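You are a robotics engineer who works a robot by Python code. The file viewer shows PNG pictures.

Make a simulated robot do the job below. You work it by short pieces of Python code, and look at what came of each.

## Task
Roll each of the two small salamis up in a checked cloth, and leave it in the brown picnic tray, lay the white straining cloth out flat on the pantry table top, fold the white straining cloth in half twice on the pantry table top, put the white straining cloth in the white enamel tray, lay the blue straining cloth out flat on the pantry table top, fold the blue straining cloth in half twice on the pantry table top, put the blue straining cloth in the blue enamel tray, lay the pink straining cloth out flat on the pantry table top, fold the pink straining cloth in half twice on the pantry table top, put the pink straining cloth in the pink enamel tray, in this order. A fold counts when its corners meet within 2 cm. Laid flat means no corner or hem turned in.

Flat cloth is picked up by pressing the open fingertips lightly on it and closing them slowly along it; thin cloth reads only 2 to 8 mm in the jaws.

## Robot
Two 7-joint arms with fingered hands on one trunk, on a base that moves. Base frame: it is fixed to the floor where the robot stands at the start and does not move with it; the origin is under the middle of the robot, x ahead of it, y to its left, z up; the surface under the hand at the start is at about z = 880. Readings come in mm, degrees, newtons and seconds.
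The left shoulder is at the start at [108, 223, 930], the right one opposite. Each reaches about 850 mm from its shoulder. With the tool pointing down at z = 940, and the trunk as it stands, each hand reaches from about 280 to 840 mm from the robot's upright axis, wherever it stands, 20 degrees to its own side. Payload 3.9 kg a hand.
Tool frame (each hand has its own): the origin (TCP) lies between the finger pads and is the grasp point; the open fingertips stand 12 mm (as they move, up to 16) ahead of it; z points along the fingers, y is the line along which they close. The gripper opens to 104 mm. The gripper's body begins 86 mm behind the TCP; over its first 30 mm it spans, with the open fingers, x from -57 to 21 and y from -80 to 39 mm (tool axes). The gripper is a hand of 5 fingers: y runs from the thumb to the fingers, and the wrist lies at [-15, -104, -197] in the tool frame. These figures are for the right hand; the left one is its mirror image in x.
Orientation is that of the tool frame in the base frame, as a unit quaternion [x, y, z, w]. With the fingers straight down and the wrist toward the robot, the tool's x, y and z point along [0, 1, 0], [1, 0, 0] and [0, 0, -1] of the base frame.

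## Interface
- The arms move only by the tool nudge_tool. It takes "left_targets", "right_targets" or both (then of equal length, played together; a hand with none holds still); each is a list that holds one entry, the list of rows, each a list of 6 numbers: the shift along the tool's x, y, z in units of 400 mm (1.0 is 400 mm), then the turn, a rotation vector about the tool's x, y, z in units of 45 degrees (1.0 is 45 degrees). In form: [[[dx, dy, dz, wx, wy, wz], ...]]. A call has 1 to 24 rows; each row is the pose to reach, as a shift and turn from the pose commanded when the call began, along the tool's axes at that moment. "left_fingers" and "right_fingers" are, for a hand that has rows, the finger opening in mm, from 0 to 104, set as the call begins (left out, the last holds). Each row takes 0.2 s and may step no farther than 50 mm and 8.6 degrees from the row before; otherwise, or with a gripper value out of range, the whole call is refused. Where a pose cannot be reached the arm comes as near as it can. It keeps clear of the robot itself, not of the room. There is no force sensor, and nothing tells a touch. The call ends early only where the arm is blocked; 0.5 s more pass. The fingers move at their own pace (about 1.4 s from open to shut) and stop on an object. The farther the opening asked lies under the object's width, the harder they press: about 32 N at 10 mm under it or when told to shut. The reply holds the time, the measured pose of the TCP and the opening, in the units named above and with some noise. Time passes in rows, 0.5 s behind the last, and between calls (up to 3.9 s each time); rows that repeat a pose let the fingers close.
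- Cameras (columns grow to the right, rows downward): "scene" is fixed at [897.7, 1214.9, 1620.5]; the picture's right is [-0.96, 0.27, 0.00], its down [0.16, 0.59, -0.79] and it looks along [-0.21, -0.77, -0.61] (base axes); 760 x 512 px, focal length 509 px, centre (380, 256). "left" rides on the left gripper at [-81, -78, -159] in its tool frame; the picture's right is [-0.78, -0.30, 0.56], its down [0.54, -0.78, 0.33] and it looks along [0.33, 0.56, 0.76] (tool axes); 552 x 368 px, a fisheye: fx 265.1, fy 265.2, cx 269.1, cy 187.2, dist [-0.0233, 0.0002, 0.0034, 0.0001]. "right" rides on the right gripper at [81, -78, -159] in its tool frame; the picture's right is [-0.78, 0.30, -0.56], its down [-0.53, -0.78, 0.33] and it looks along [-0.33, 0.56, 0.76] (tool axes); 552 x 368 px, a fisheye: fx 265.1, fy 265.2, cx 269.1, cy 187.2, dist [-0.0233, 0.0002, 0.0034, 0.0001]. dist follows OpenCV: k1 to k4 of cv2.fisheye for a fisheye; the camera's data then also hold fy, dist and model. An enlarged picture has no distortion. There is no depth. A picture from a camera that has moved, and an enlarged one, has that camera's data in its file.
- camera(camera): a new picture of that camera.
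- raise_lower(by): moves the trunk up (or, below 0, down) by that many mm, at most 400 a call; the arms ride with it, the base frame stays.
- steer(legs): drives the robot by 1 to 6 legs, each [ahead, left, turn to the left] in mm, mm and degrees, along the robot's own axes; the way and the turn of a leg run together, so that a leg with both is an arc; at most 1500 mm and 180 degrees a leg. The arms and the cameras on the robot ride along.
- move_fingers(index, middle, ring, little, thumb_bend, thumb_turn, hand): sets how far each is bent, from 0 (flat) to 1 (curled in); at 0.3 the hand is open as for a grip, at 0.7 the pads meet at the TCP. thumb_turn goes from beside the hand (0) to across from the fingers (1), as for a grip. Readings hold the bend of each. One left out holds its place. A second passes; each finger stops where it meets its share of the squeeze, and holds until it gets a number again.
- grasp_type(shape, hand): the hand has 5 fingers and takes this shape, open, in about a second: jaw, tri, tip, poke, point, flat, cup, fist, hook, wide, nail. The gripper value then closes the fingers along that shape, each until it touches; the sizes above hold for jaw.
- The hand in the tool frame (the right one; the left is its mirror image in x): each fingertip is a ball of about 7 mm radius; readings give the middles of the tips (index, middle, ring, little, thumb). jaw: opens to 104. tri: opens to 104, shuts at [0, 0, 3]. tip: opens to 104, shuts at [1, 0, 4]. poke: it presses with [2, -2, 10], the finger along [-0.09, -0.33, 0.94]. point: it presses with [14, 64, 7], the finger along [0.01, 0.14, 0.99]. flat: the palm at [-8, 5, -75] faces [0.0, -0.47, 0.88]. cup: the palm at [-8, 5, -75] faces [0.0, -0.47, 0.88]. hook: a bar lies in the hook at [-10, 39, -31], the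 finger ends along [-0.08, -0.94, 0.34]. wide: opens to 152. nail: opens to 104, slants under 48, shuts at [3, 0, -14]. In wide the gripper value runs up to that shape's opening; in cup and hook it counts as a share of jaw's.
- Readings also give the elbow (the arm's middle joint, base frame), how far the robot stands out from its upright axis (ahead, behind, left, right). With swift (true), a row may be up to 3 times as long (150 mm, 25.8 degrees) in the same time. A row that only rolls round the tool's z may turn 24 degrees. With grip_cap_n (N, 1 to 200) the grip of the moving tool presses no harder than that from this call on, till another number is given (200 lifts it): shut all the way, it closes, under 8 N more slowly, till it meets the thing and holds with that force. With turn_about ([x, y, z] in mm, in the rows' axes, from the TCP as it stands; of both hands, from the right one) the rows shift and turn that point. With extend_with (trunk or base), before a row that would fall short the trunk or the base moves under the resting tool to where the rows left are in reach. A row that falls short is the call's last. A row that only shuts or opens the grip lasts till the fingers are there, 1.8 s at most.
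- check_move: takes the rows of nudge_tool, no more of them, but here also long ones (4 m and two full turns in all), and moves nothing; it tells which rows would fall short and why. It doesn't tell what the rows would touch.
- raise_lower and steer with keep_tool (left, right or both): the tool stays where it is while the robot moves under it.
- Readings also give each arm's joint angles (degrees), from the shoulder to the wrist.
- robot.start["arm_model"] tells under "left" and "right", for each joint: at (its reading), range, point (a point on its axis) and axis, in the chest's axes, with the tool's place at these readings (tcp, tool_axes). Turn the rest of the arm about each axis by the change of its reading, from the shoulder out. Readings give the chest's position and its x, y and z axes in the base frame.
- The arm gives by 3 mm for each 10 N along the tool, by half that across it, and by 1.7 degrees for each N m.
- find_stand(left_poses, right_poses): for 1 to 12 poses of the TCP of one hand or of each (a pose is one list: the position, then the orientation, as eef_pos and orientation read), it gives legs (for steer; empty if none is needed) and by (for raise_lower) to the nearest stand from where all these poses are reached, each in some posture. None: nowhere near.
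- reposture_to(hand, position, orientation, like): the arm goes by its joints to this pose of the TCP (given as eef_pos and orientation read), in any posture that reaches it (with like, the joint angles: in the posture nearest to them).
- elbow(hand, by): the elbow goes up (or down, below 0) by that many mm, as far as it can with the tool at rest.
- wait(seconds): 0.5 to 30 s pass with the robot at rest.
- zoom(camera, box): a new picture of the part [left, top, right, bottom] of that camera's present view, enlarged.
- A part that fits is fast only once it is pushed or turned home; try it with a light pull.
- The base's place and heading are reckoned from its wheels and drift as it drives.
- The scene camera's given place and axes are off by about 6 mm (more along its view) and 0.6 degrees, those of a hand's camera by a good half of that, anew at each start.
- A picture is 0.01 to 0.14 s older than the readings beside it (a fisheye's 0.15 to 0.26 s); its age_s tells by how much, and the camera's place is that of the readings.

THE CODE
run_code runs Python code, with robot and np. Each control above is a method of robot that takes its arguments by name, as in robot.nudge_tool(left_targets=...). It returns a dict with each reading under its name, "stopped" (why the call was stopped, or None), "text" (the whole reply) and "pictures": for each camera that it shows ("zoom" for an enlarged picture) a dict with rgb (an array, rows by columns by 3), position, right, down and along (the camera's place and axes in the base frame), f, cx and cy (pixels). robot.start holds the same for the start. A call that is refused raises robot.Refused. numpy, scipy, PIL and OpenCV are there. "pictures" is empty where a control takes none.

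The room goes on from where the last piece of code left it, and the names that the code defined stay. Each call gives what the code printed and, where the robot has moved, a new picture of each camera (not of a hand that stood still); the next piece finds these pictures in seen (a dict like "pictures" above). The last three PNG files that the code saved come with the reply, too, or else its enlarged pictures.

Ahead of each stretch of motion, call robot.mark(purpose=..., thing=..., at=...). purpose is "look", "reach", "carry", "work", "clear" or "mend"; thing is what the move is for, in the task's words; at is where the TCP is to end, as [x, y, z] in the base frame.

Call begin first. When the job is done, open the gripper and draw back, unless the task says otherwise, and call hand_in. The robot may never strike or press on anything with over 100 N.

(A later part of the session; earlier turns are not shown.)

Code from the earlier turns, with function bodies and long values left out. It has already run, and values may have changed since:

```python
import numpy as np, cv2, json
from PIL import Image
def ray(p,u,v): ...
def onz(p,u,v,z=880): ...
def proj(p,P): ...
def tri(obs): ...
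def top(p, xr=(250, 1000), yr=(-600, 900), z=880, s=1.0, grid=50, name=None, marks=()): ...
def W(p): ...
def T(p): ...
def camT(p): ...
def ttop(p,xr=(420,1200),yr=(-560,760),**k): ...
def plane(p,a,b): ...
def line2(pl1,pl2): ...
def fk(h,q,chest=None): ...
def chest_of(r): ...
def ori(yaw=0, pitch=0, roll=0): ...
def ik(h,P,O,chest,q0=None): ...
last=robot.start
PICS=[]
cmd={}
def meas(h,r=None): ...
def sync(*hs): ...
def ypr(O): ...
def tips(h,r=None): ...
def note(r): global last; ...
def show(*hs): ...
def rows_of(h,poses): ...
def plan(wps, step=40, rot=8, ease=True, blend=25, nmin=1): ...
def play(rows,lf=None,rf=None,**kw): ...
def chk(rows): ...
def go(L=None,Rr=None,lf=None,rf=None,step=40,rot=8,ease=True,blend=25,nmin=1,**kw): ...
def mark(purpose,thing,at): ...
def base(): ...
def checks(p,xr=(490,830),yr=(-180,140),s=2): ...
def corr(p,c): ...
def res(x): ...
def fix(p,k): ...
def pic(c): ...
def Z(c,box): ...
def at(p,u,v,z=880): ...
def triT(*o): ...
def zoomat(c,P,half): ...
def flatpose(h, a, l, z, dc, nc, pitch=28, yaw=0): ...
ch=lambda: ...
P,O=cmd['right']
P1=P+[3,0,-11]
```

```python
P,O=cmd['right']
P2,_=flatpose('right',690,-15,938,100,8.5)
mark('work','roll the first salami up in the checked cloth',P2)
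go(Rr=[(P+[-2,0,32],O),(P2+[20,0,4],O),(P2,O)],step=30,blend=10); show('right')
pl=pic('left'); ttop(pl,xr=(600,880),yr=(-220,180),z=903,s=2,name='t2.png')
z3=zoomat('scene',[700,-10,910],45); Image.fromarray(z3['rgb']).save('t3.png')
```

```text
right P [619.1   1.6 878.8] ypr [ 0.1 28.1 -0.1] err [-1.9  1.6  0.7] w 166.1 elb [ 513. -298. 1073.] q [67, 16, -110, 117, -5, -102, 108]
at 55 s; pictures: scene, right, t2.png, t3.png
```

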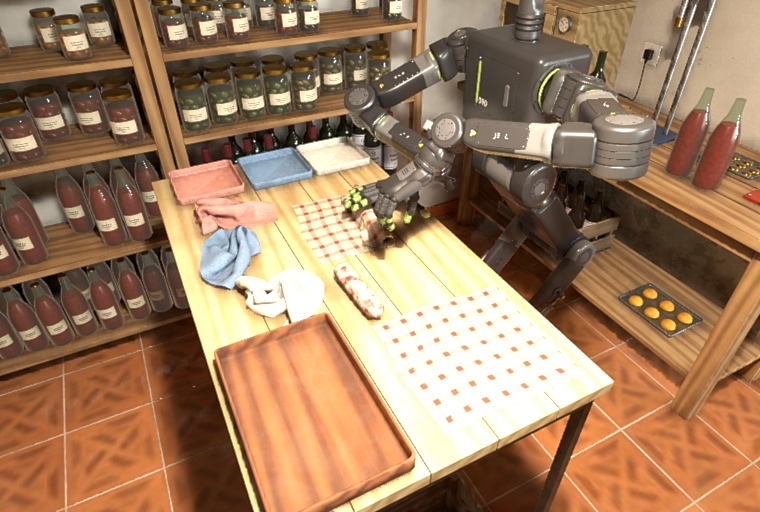

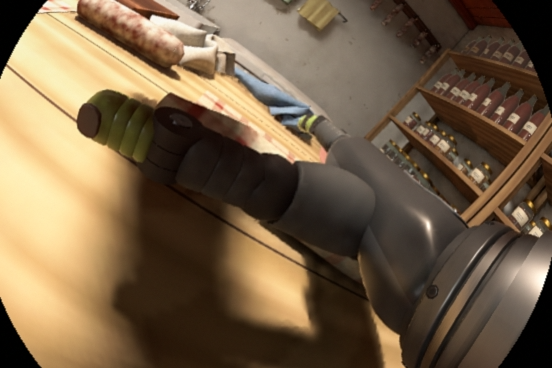

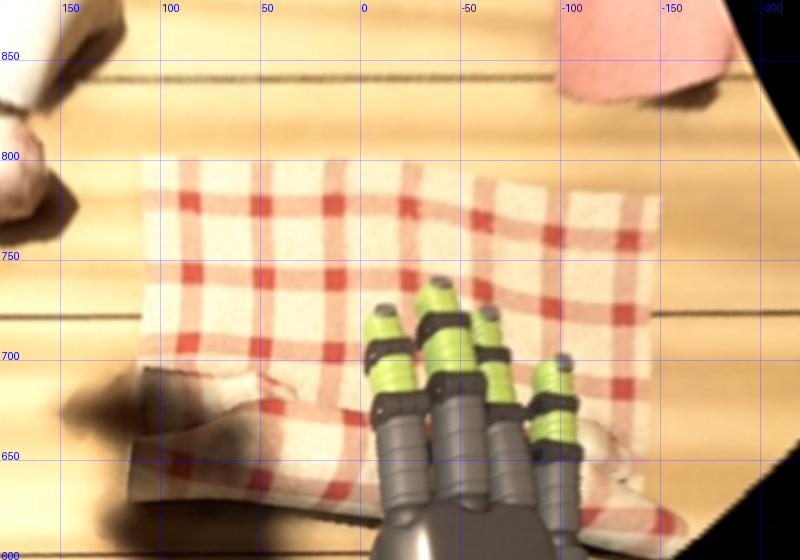

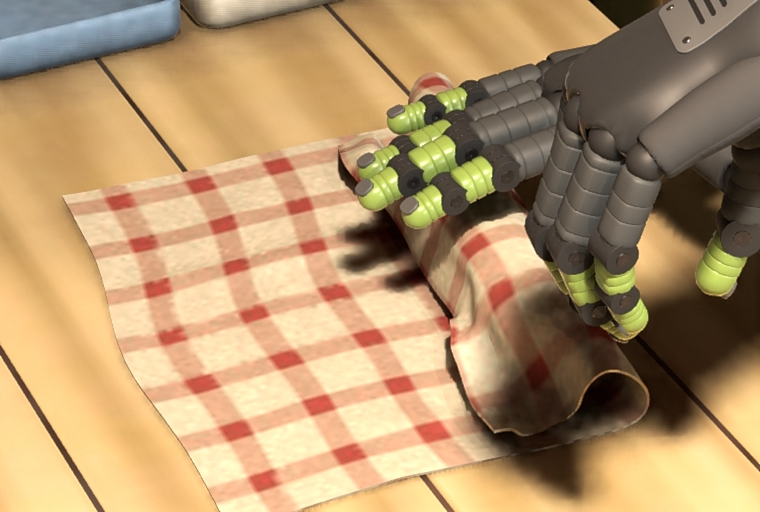

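```python
def stroke(h,a0,l0,d0,d1,yaw=0,dz=0,n=8):
    # roll axis at (a0,l0); contact runs from d0 to d1 along the flat hand
    u=np.array([np.cos(np.radians(yaw)),np.sin(np.radians(yaw)),0]); P,O=flatpose(h,a0,l0,921,d0,8.5,yaw=yaw); out=[]
    for dd in np.linspace(d0,d1,n):
        Q=P+u*2*(d0-dd); Q[2]=np.interp(dd,[-10,26,50,80,100],[850,847.5,847,848,851])+dz; out.append((Q,O))
    return out
st=stroke('right',648,-22,99,-6,yaw=-4)
mark('work','roll the first salami up in the checked cloth',st[-1][0])
go(Rr=[(st[0][0]+[0,0,22],st[0][1]),st[0]],step=25,blend=5); show('right')
go(Rr=st[1:],step=18,blend=0); show('right')
z3=zoomat('scene',[750,-10,910],45); pl=pic('left'); ttop(pl,xr=(640,920),yr=(-220,180),z=903,s=2,name='t2.png'); Image.fromarray(z3['rgb']).save('t3.png')
```

```text
right P [5.802e+02 7.000e-01 8.557e+02] ypr [-3.7 29.2  0.1] err [-1.1  3.   4.8] w 167.0 elb [ 502. -278. 1042.] q [61, 12, -113, 117, -10, -111, 112]
right P [789.9 -13.2 854.3] ypr [-3.6 28.  -0.1] err [-0.8  3.7  4.6] w 166.2 elb [ 527. -289. 1095.] q [71, 14, -105, 86, 2, -74, 106]
at 61 s; pictures: scene, right, t2.png, t3.png
```

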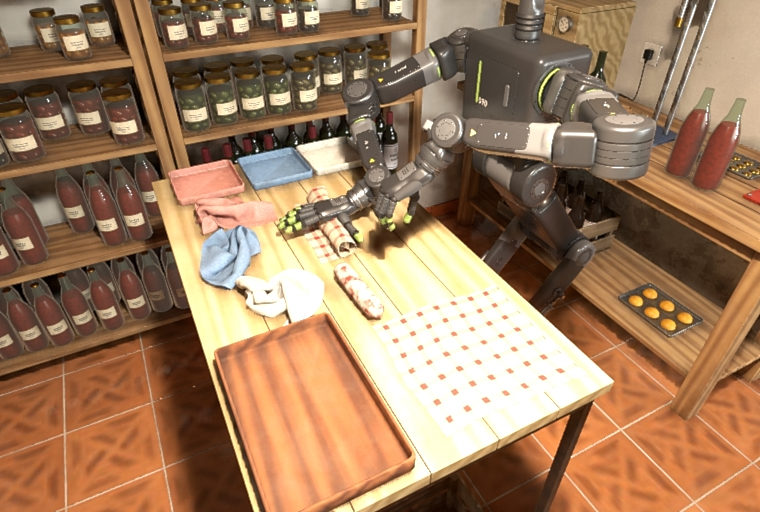

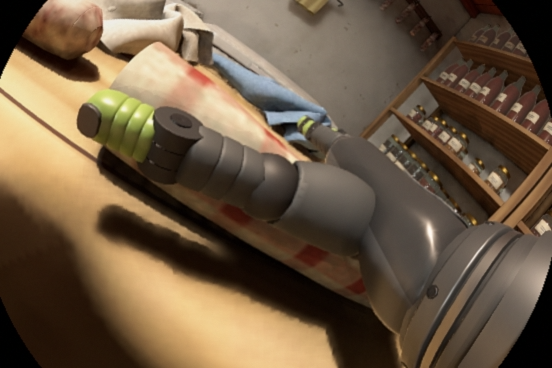

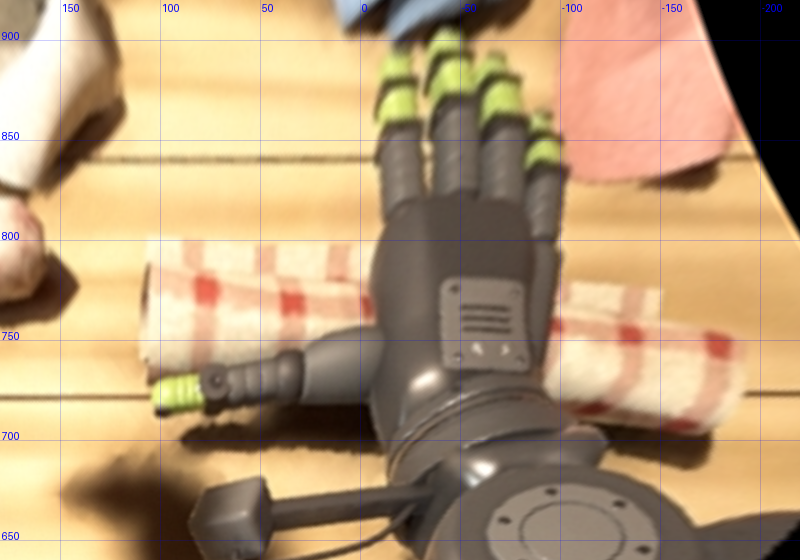

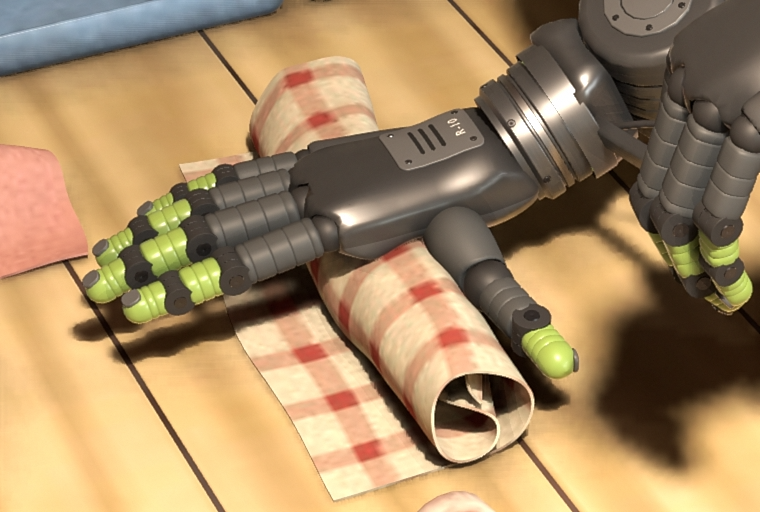

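```python
def regrip(h,back,yaw,zend):
    P,O=cmd[h]; u=np.array([np.cos(np.radians(yaw)),np.sin(np.radians(yaw)),0]); k=back/118
    rows=[(P-u*b*k+[0,0,z],O) for b,z in [(10,26),(59,32),(108,26)]]; Q=P-u*back; Q[2]=zend
    play({h:rows+[(Q,O)]})
mark('work','roll the first salami up in the checked cloth',[672,-5,853])
regrip('right',118,-5,853); show('right'); print(tips('right').round())
z3=zoomat('scene',[750,-10,910],45); pl=pic('left'); ttop(pl,xr=(640,920),yr=(-220,180),z=903,s=2,name='t2.png'); Image.fromarray(z3['rgb']).save('t3.png')
```

```text
right P [675.3  -5.4 858.3] ypr [-3.7 29.2  0.1] err [2.1 1.2 5.3] w 166.9 elb [ 519. -293. 1070.] q [67, 15, -110, 106, -4, -95, 110]
[[748.   2. 932.]
 [758. -22. 930.]
 [747. -44. 931.]
 [719. -63. 926.]
 [603. 107. 916.]]
at 63 s; pictures: scene, right, t2.png, t3.png
```

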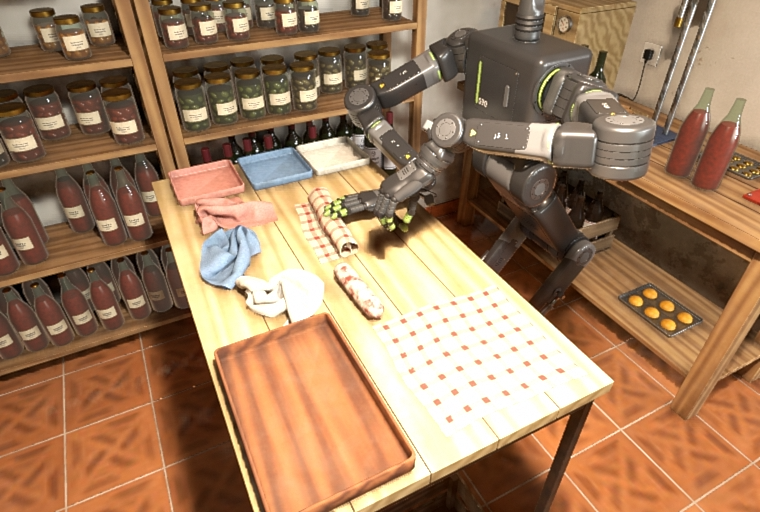

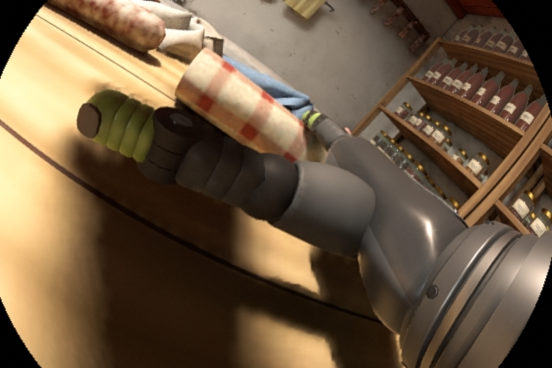

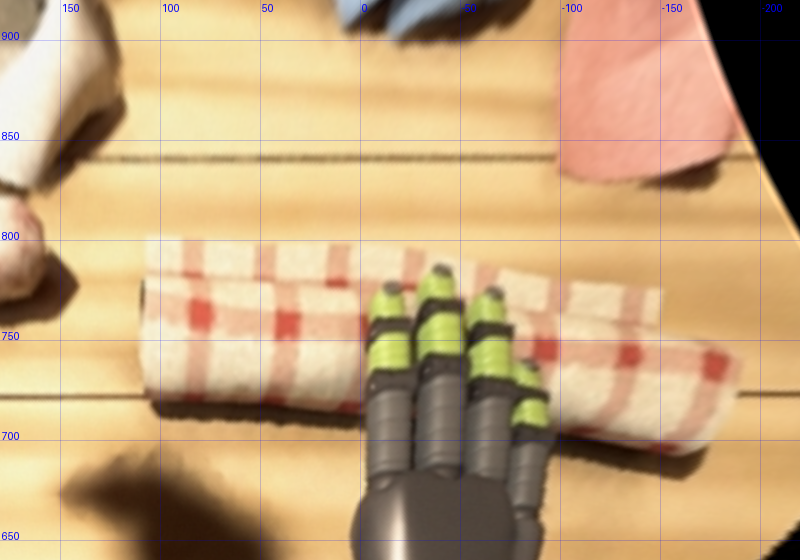

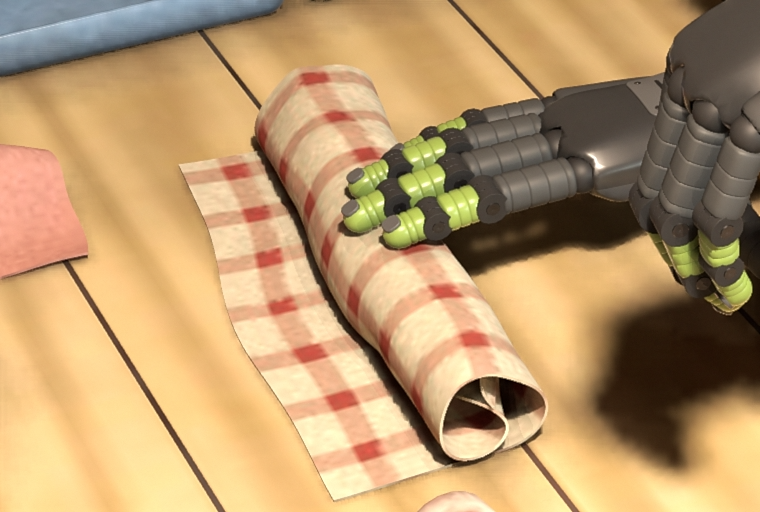

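```python
P,O=cmd['right']; u=np.array([np.cos(np.radians(-5)),np.sin(np.radians(-5)),0]); st=[]
for dd in np.linspace(99,12,8)[1:]:
    Q=P+u*2*(99-dd); Q[2]=np.interp(dd,[-10,26,50,80,100],[850,847.5,847,848,851])+2; st.append((Q,O))
mark('work','roll the first salami up in the checked cloth',st[-1][0])
Pl,Ol=cmd['left']; Lw=[(Pl+(np.array([815,135,995])-Pl)*f,ori(-15+10*f,15*f)) for f in np.linspace(0,1,8)[1:]]
rw=plan({'right':st,'left':Lw},step=18,blend=0); print(chk(rw))
play(rw,lf=95); show()
z3=zoomat('scene',[820,-10,910],45); pl=pic('left'); ttop(pl,xr=(700,980),yr=(-220,180),z=903,s=2,name='t2.png'); Image.fromarray(z3['rgb']).save('t3.png')
```

```text
every row is in reach
left fingertips at the last pose, as now bent (base frame): [[792.0, 291.0, 997.0], [790.0, 308.0, 997.0], [788.0, 324.0, 1001.0], [784.0, 339.0, 1013.0], [752.0, 293.0, 987.0]]
right fingertips at the last pose, as now bent (base frame): [[905.0, 172.0, 924.0], [918.0, 150.0, 922.0], [912.0, 127.0, 924.0], [889.0, 102.0, 918.0], [739.0, 246.0, 911.0]]
left P [814.  135.4 995.7] ypr [-5.3 14.8 -0.2] err [-1.   0.4  0.7] w 96.5 elb [ 492.  406. 1224.] q [95, 38, -104, 98, 40, -54, 76]
right P [847.  -19.8 854.5] ypr [-3.7 28.1 -0. ] err [0.4 2.1 4. ] w 165.2 elb [ 532. -271. 1097.] q [72, 11, -104, 72, 4, -64, 104]
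at 67 s; pictures: scene, right, left, t2.png, t3.png
```

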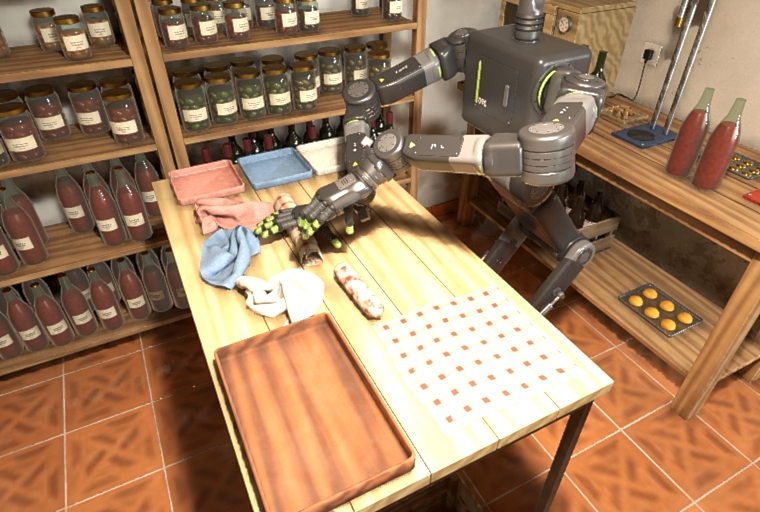

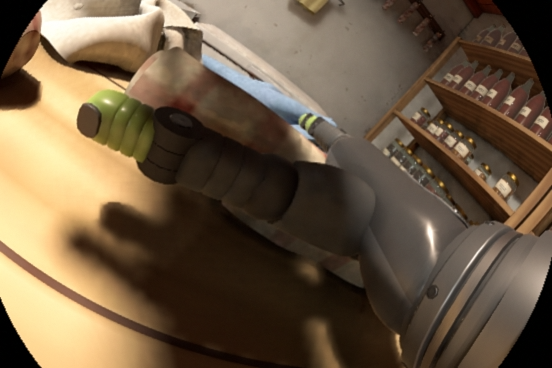

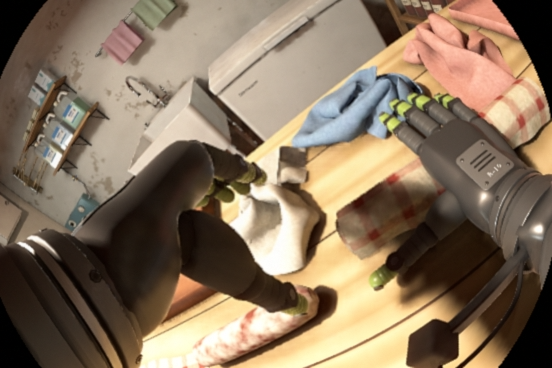

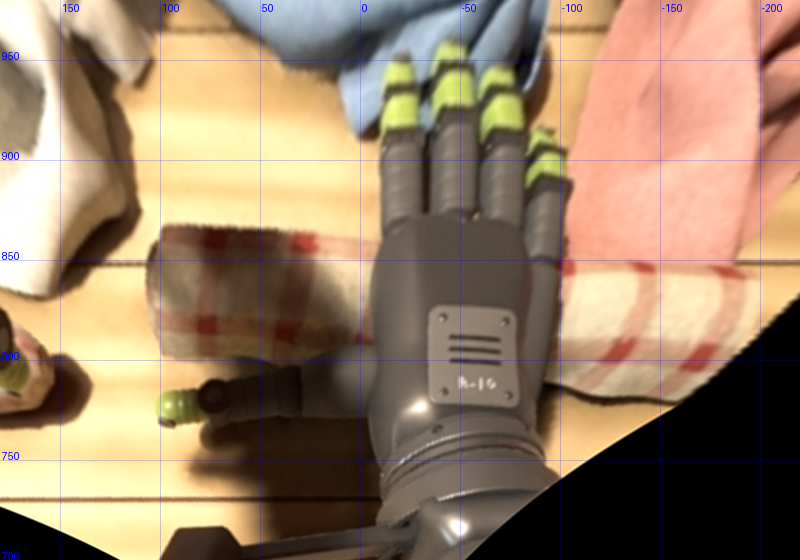

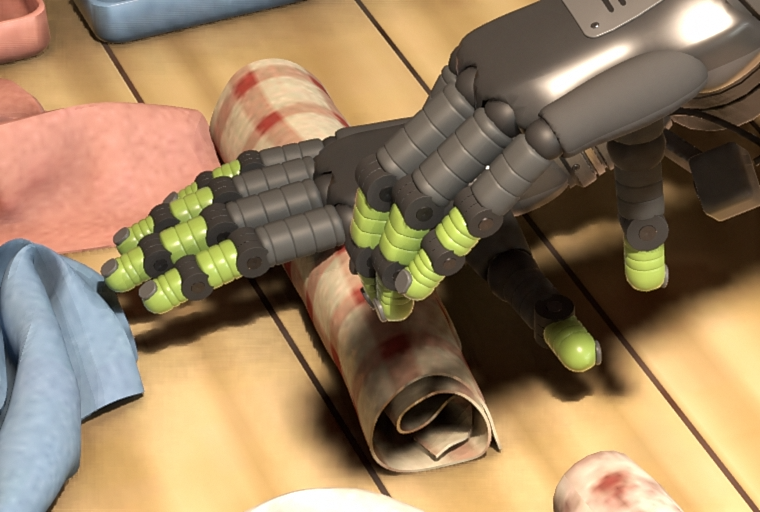

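```python
mark('reach','first salami rolled in its cloth',[823,-44,904])
Og=ori(-5,15); O=cmd['right'][1]
rw=plan({'right':[([838,-40,903],O),([760,-215,925],ori(5,22)),([700,-280,950],ori(10,15))],'left':[([816,128,992],Og),([822,-35,975],Og),([822,-44,904],Og)]},step=42,blend=15); print(len(rw['left']),chk(rw))
play(rw); 
go(L=[cmd['left']],lf=25,grip_cap_n=20); show(); print(last['left_fingertips'])
z3=zoomat('scene',[820,-10,910],45); z2=zoomat('left',[820,-40,905],110)
```

```text
10 every row is in reach
left fingertips at the last pose, as now bent (base frame): [[867.0, 121.0, 915.0], [866.0, 138.0, 915.0], [864.0, 155.0, 918.0], [856.0, 169.0, 935.0], [762.0, 115.0, 887.0]]
right fingertips at the last pose, as now bent (base frame): [[817.0, -90.0, 1000.0], [836.0, -107.0, 996.0], [836.0, -131.0, 999.0], [820.0, -161.0, 1003.0], [642.0, -56.0, 1026.0]]
left P [823.2 -44.5 906.7] ypr [-5.3 15.3 -0. ] err [ 1.2 -0.5  2.7] w 38.6 elb [ 548.  247. 1164.] q [84, 8, -106, 76, 31, -58, 89]
right P [ 699.2 -279.   949.7] ypr [10.3 15.  -0.1] err [-0.8  1.  -0.3] w 165.3 elb [ 359. -532. 1212.] q [96, 70, -114, 120, 29, -41, 72]
[[-6.1, 23.1, 3.6], [10.4, 23.0, 4.4], [27.7, 22.2, 1.2], [43.2, 18.8, -12.2], [-1.4, -34.2, 3.1]]
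at 72 s; pictures: scene, right, left, 145_zoom.png, 147_zoom.png
```

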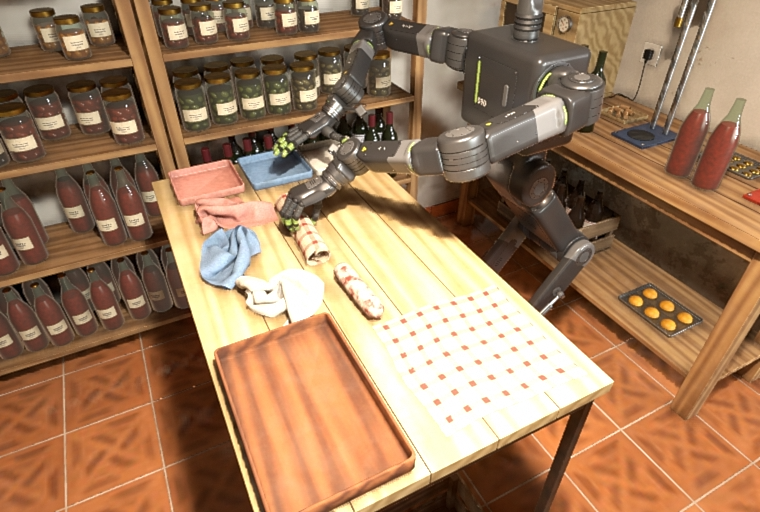

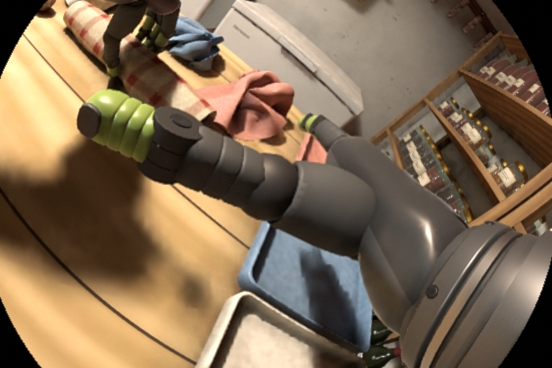

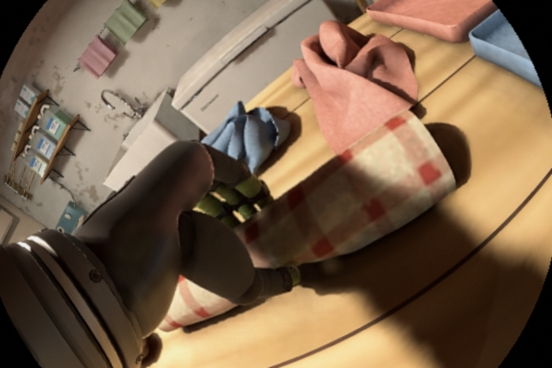

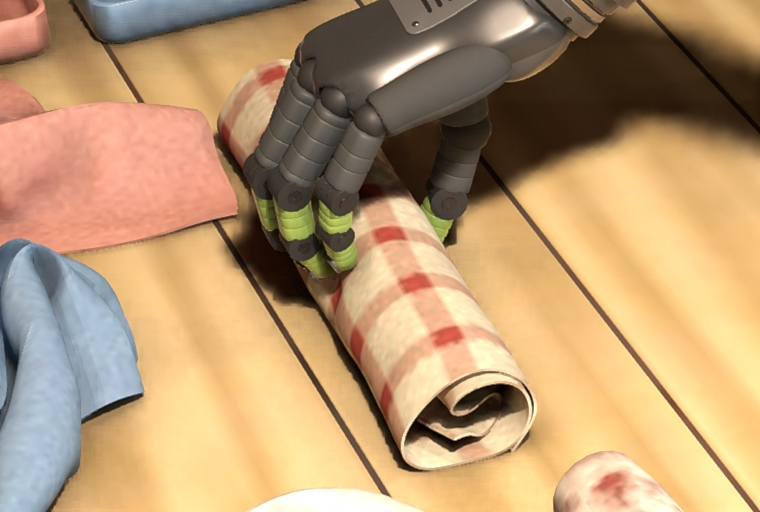

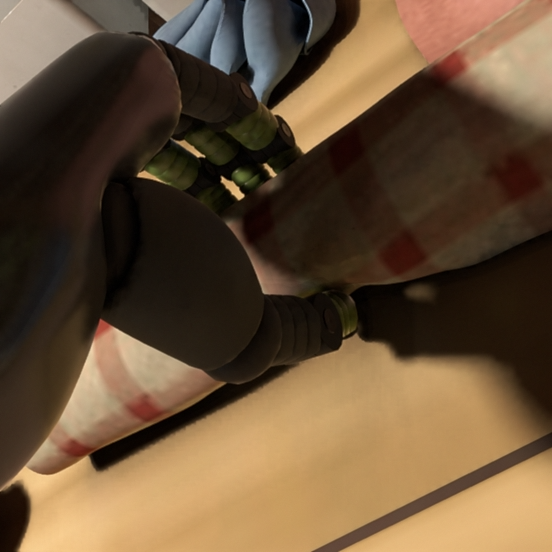

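```python
mark('carry','first salami rolled in its cloth',[1000,490,915])
go(L=[([822,-44,965],Og),([835,130,1010],ori(0,15))],step=30); show('left'); print(last['left_fingertips'])
pl=pic('left'); ps=pic('scene')
z3=zoomat('scene',[835,130,1000],55); zl=Z('scene',[500,370,700,512])
ttop(ps,xr=(800,1150),yr=(250,750),z=908,s=1.6,name='t1.png')
k,q,r_=PICS[9]; q=fix(q,'right'); Image.fromarray(q['rgb']).resize((1104,736)).save('t2.png'); Image.fromarray(z3['rgb']).save('t3.png')
print('leg foot', [at(ps,545,510,z).round() for z in (200,300,400)], 'leg top',[at(ps,583,410,z).round() for z in (800,820,840)])
```

```text
left P [ 833.6  130.6 1011.7] ypr [-0.1 15.2 -0. ] err [-1.4  0.6  1.7] w 30.3 elb [ 502.  387. 1230.] q [95, 34, -102, 93, 41, -58, 78]
[[-5.2, 23.9, 4.9], [11.7, 22.3, 4.5], [28.1, 19.8, -0.3], [42.6, 15.1, -12.5], [-2.9, -34.2, 3.9]]
leg foot [array([398., 591., 200.]), array([449., 620., 300.]), array([500., 650., 400.])] leg top [array([511., 653., 800.]), array([525., 661., 820.]), array([540., 670., 840.])]
at 76 s; pictures: scene, left, t1.png, t2.png, t3.png
```

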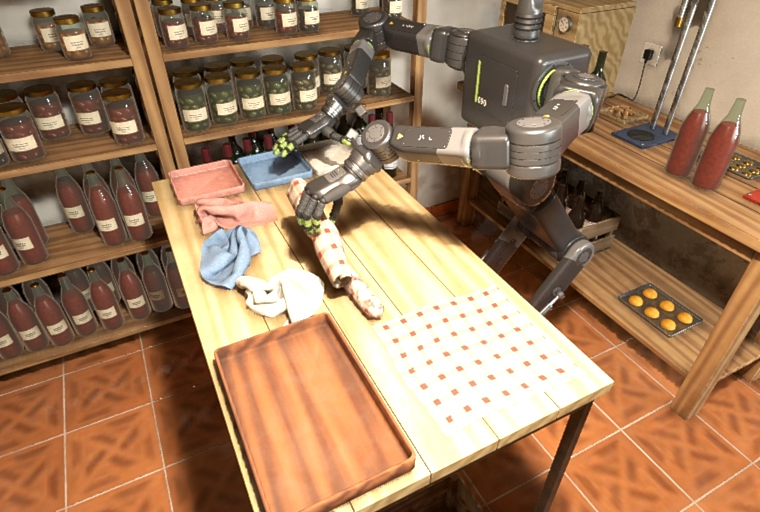

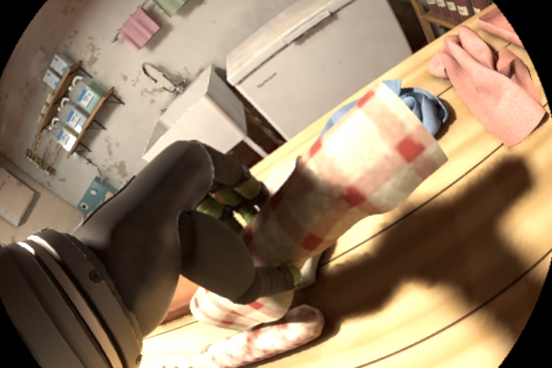

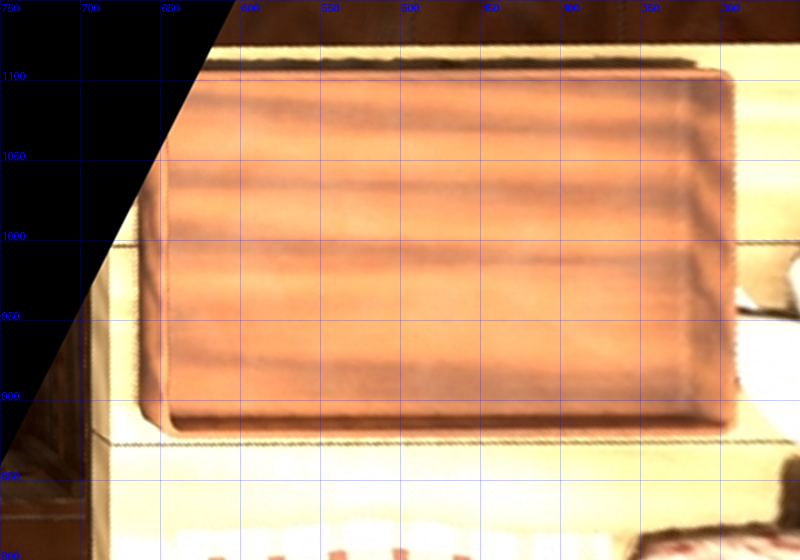

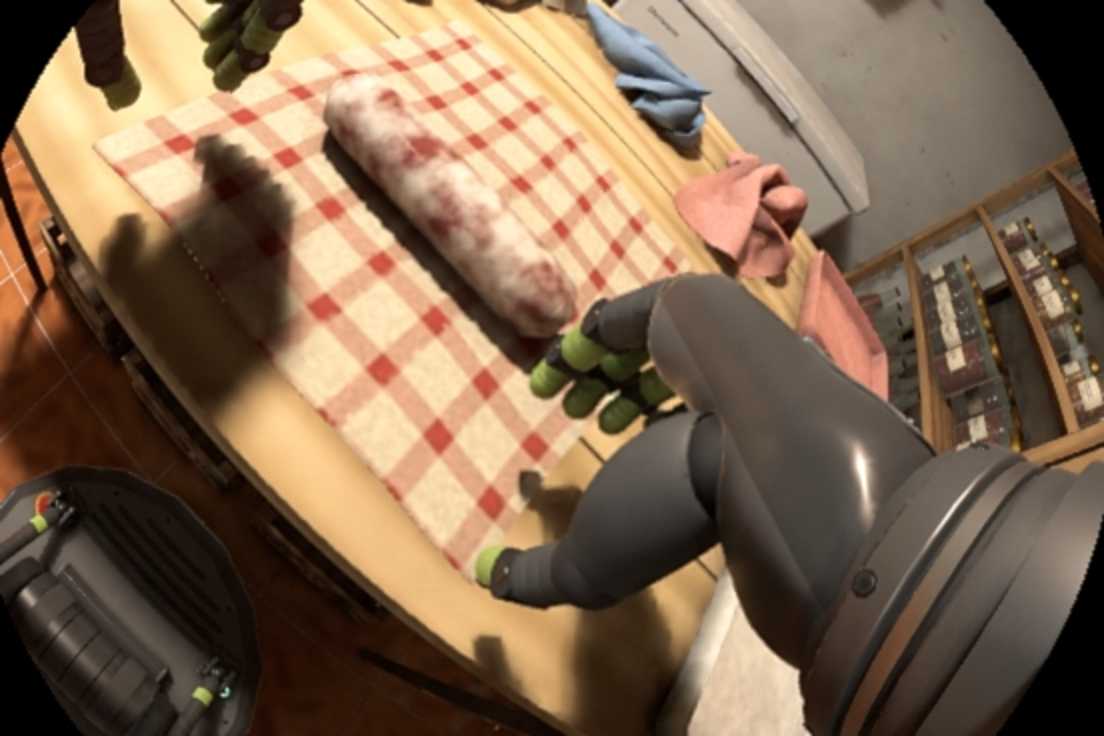

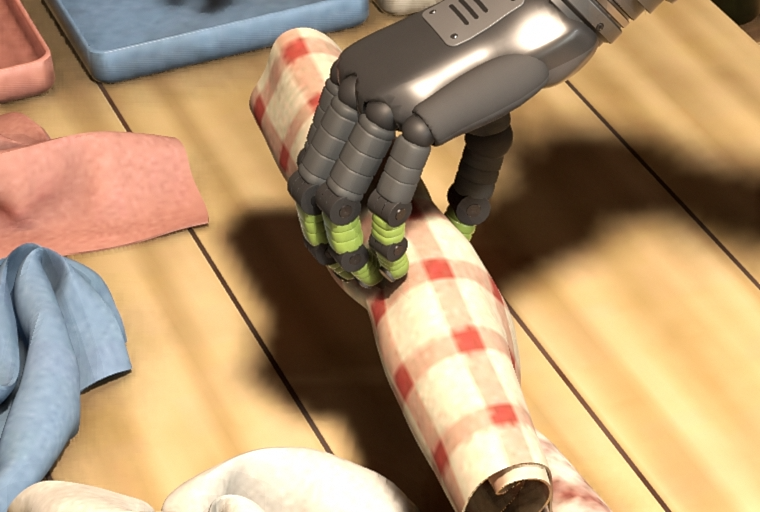

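```python
pr=pic('right')
zs=Z('scene',[260,165,410,305]); zr=Z('right',[60,0,240,110])
print(triT((ps,297,187),(pl,416,123)),triT((ps,343,282),(pl,212,305)))
print(meas('left')[0])
```

```text
(array([ 826.6,    3.2, 1032.7]), [1.2, 1.2]) (array([834.2, 264.5, 948.3]), [3.9, 3.9])
[ 833.57850272  130.63368556 1011.7       ]
at 81 s; pictures: 157_zoom.png, 158_zoom.png
```

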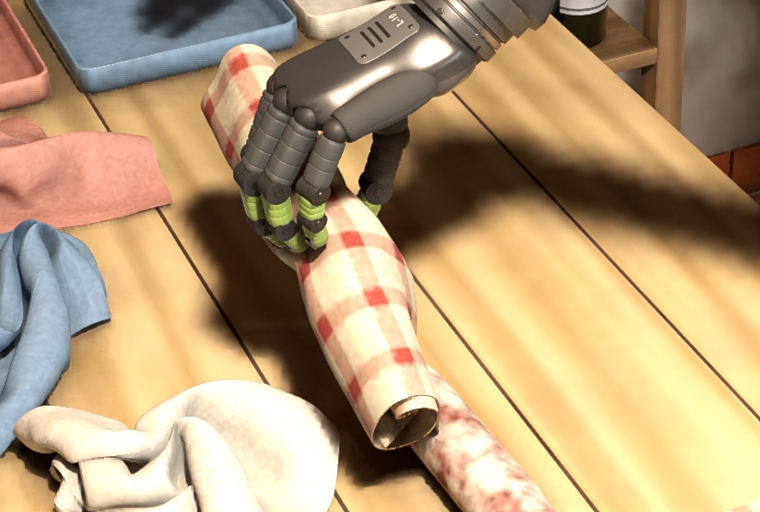

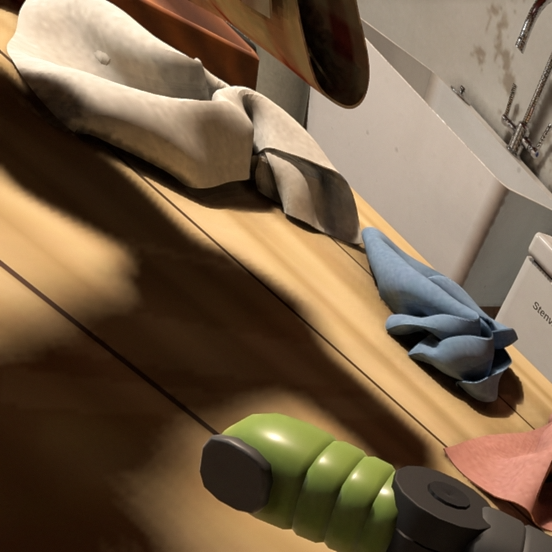

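```python
print([at(q,u/2,v/2,0).round() for u,v in [(225,490),(115,355),(385,620),(42,290),(362,655)]])
print([[at(q,u/2,v/2,z).round() for z in (150,250)] for u,v in [(195,510),(245,590),(130,472)]])
c0,cR0=ch()
for a0,l0 in ((245,330),(255,300)):
    c=(c0+[a0-base()[0],l0-base()[1],0],cR0)
    for a in (1000,1010):
        qq,e,el=ik('left',np.array([a,475,910.]),ori(0,15),c,last['left_joint angles']); print(a0,a,qq.round(),round(e,1),el.round())
print(last['chest position'],last['trunk travel left (down, up)'])
```

```text
[array([552.,  17.,   0.]), array([553., 387.,   0.]), array([ 581., -402.,    0.]), array([493., 634.,   0.]), array([ 488., -409.,    0.])]
[[array([472.,  19., 150.]), array([469.,   9., 250.])], [array([ 434., -134.,  150.]), array([ 435., -127.,  250.])], [array([427., 145., 150.]), array([429., 122., 250.])]]
245 1000 [  81.   12. -101.   39.   53.  -32.   53.] 0.0 [ 578.  602. 1153.]
245 1010 [ 80.   9. -98.  31.  57. -31.  46.] 0.0 [ 579.  583. 1147.]
255 1000 [  82.   18. -103.   46.   52.  -32.   56.] 0.0 [ 581.  606. 1159.]
255 1010 [  81.   16. -101.   40.   55.  -31.   50.] 0.0 [ 584.  592. 1154.]
[184.2, 29.5, 1211.7] [-324.0, 67.0]
at 81 s; pictures: none, as the robot has not moved
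```

```python
def drive(a,l,dyaw=0,**kw):
    b0=base(); e0={h:(meas(h),cmd[h]) for h in cmd}
    c,s=np.cos(np.radians(b0[2])),np.sin(np.radians(b0[2])); da,dl=a-b0[0],l-b0[1]
    x0=np.array(last['robot x, y, heading'])
    r=note(robot.steer(legs=[[float(c*da+s*dl),float(-s*da+c*dl),float(dyaw)]],**kw))
    for h in cmd:
        (Pm,Om),(Pc,Oc)=e0[h]; Pn,On=meas(h); cmd[h]=(Pn+(Pc-Pm),Oc@Om.T@On)
    print('base',base())
mark('carry','first salami rolled in its cloth',[1000,475,915])
go(L=[([860,138,1055],ori(0,15,6))],step=25)
drive(240,330); show()
pl=pic('left'); ps=pic('scene'); zs=zoomat('scene',meas('left')[0]-[0,0,30],80)
ttop(pl,xr=(750,1150),yr=(200,750),z=908,s=1.6,name='t1.png'); Image.fromarray(zs['rgb']).save('t3.png')
```

```text
base [2.388e+02 3.355e+02 3.000e-01]
left P [ 890.9  484.  1056.3] ypr [ 0.2 15.2  6.3] err [-1.7  0.7  1. ] w 30.4 elb [ 542.  714. 1262.] q [101, 30, -104, 86, 48, -60, 68]
right P [732.2  67.2 950.2] ypr [10.5 14.9 -0.1] err [-0.4  1.4 -0.2] w 165.3 elb [ 390. -187. 1213.] q [96, 70, -114, 120, 29, -41, 72]
at 95 s; pictures: scene, right, left, t1.png, t3.png
```

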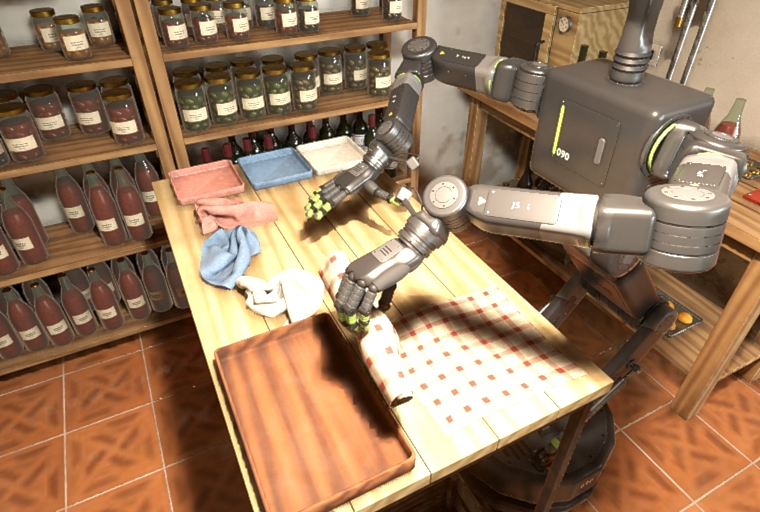

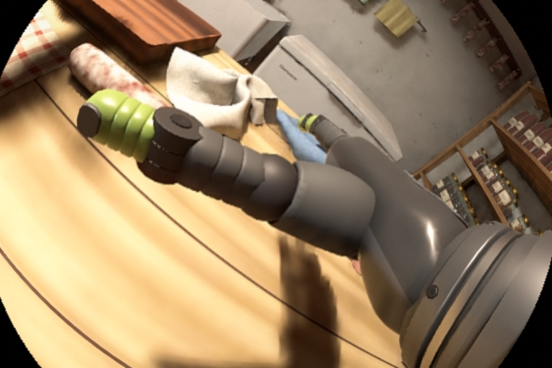

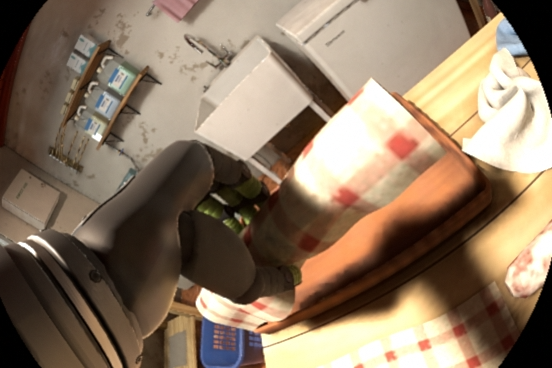

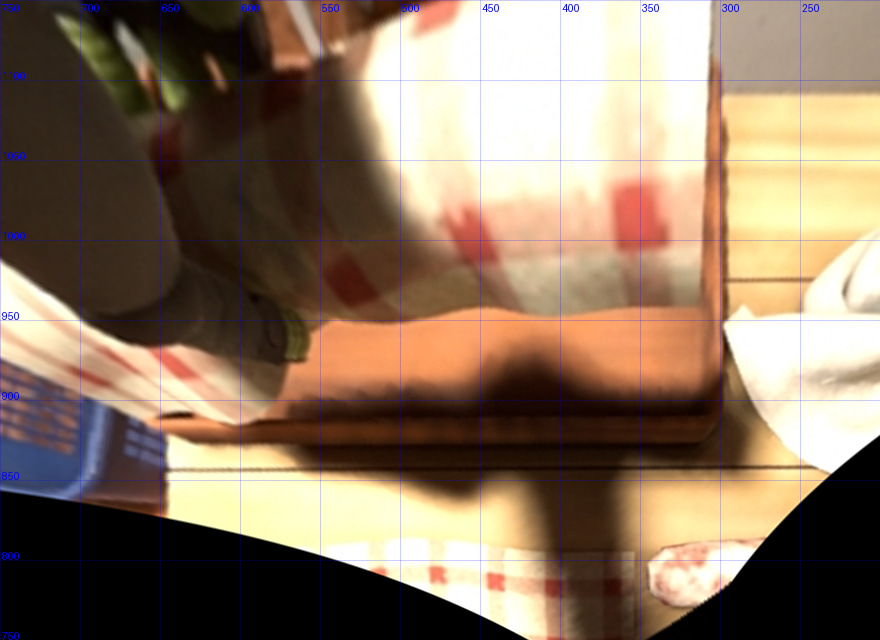

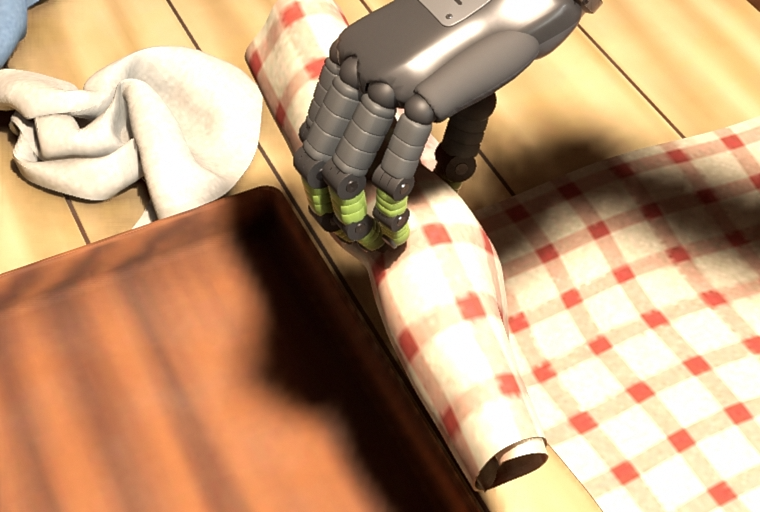

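```python
rw=plan({'left':[([995,474,1010],ori(0,15,6)),([1002,473,950],ori(0,15,4)),([1002,473,915],ori(0,15,0))]},step=25); print(chk(rw))
play(rw); show('left'); print(tips('left').round())
zs=zoomat('scene',[1000,475,900],90); z2=zoomat('left',[1000,450,905],130)
```

```text
every row is in reach
left fingertips at the last pose, as now bent (base frame): [[909.0, 661.0, 917.0], [905.0, 678.0, 917.0], [896.0, 693.0, 921.0], [887.0, 707.0, 932.0], [854.0, 653.0, 903.0]]
left P [1000.5  472.2  919.7] ypr [-0.2 15.4  0.3] err [-1.5 -0.8  4.7] w 30.6 elb [ 575.  600. 1154.] q [82, 10, -99, 36, 54, -33, 51]
[[1024.  466.  921.]
 [1022.  484.  921.]
 [1020.  500.  925.]
 [1012.  515.  936.]
 [ 969.  470.  908.]]
at 103 s; pictures: scene, left, 169_zoom.png, 171_zoom.png
```

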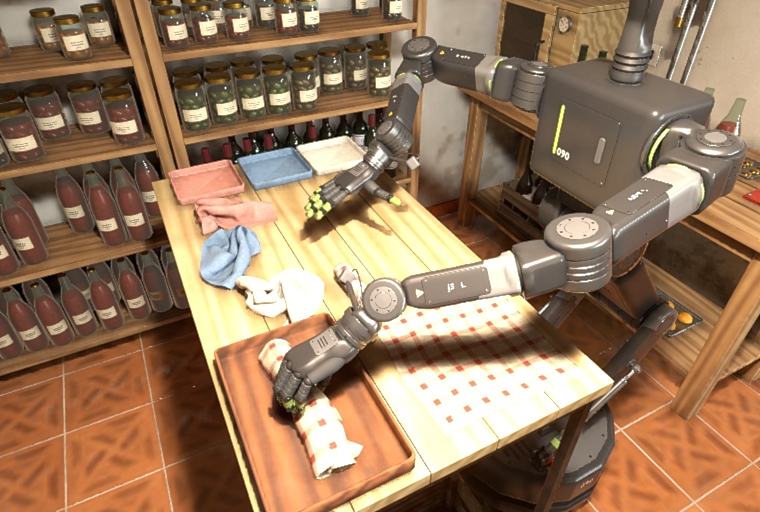

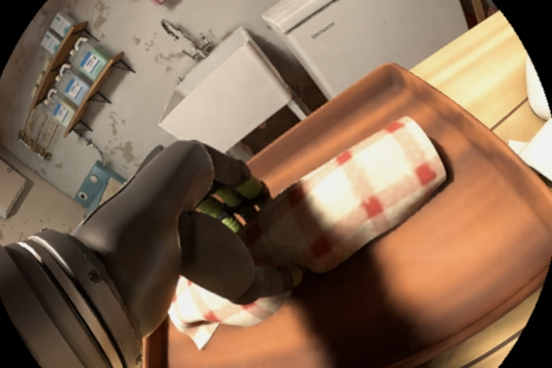

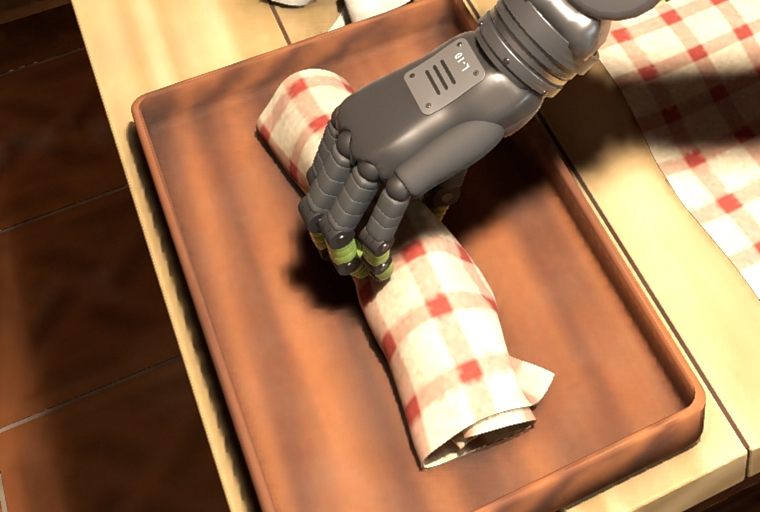

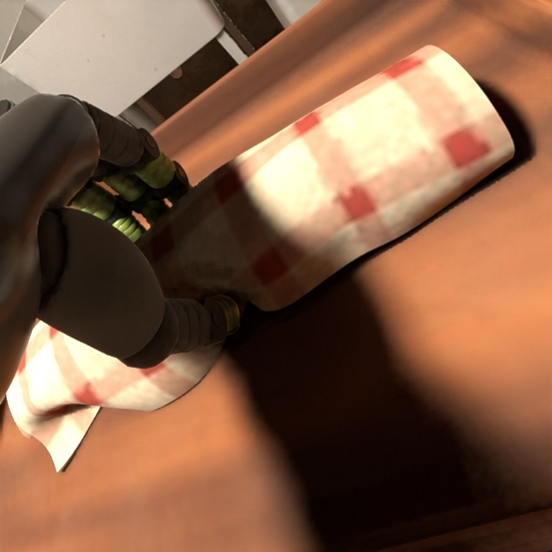

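```python
mark('clear','first salami rolled in its cloth',[800,480,1030])
go(L=[([1001,473,918],ori(0,15))],lf=80)
go(L=[([1000,473,985],ori(0,15)),([800,480,1030],ori(-10,5))],step=35); show('left')
zs=zoomat('scene',[1000,475,900],90); z2=zoomat('left',[1000,450,905],90)
```

```text
left P [ 797.4  480.4 1030.4] ypr [-10.1   5.1   0.3] err [-2.6  0.4  0.4] w 79.6 elb [ 507.  766. 1248.] q [100, 42, -101, 102, 60, -59, 61]
at 107 s; pictures: scene, left, 176_zoom.png, 178_zoom.png
```

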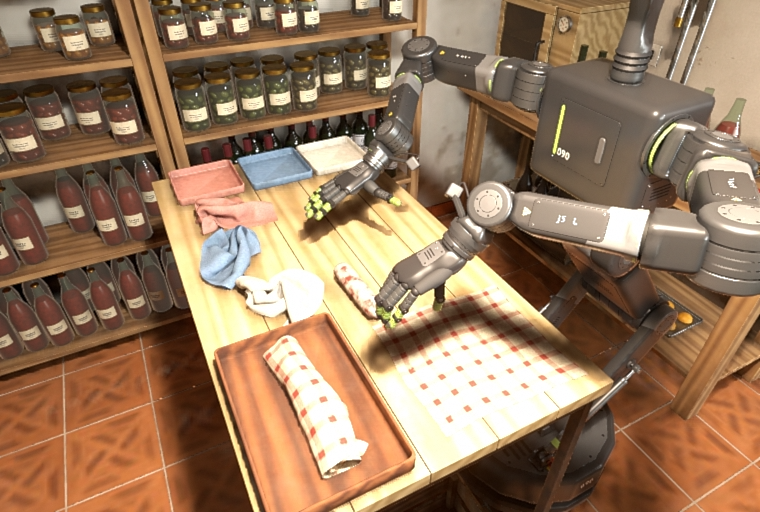

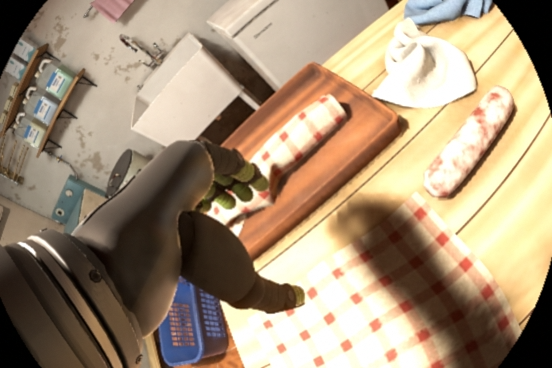

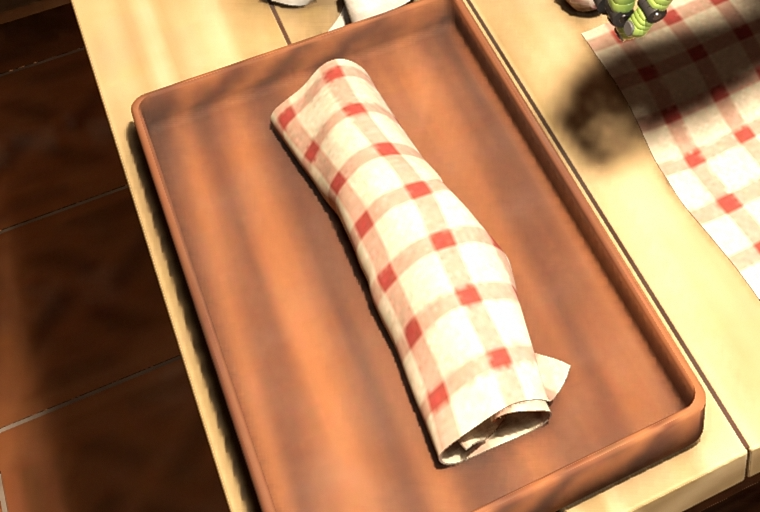

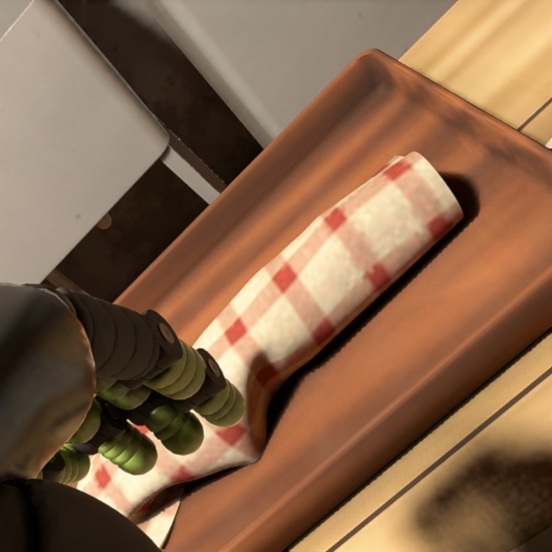

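```python
zs0=zs
mark('reach','second small salami',[797,260,901])
note(robot.grasp_type(shape='jaw',hand='right'))
drive(188,485); show()
pl=pic('left'); pr=pic('right'); ps=pic('scene'); zs=zoomat('scene',[1000,475,900],90)
ttop(pl,xr=(450,900),yr=(130,720),z=881,s=1.5,name='t1.png');ttop(pr,xr=(450,900),yr=(130,720),z=901,s=1.5,name='t2.png'); Image.fromarray(zs['rgb']).save('t3.png')
```

```text
base [186.5 491.6   0.5]
left P [ 742.5  635.1 1031.1] ypr [-10.1   5.    0.3] err [-2.6  0.2  0.2] w 79.6 elb [ 452.  917. 1249.] q [100, 42, -101, 102, 60, -59, 61]
right P [677.8 220.2 951.2] ypr [10.4 15.  -0.3] err [-1.7  0.1 -1.6] w 96.5 elb [ 335.  -35. 1211.] q [96, 70, -115, 120, 29, -41, 73]
at 111 s; pictures: scene, right, left, t1.png, t2.png, t3.png
```

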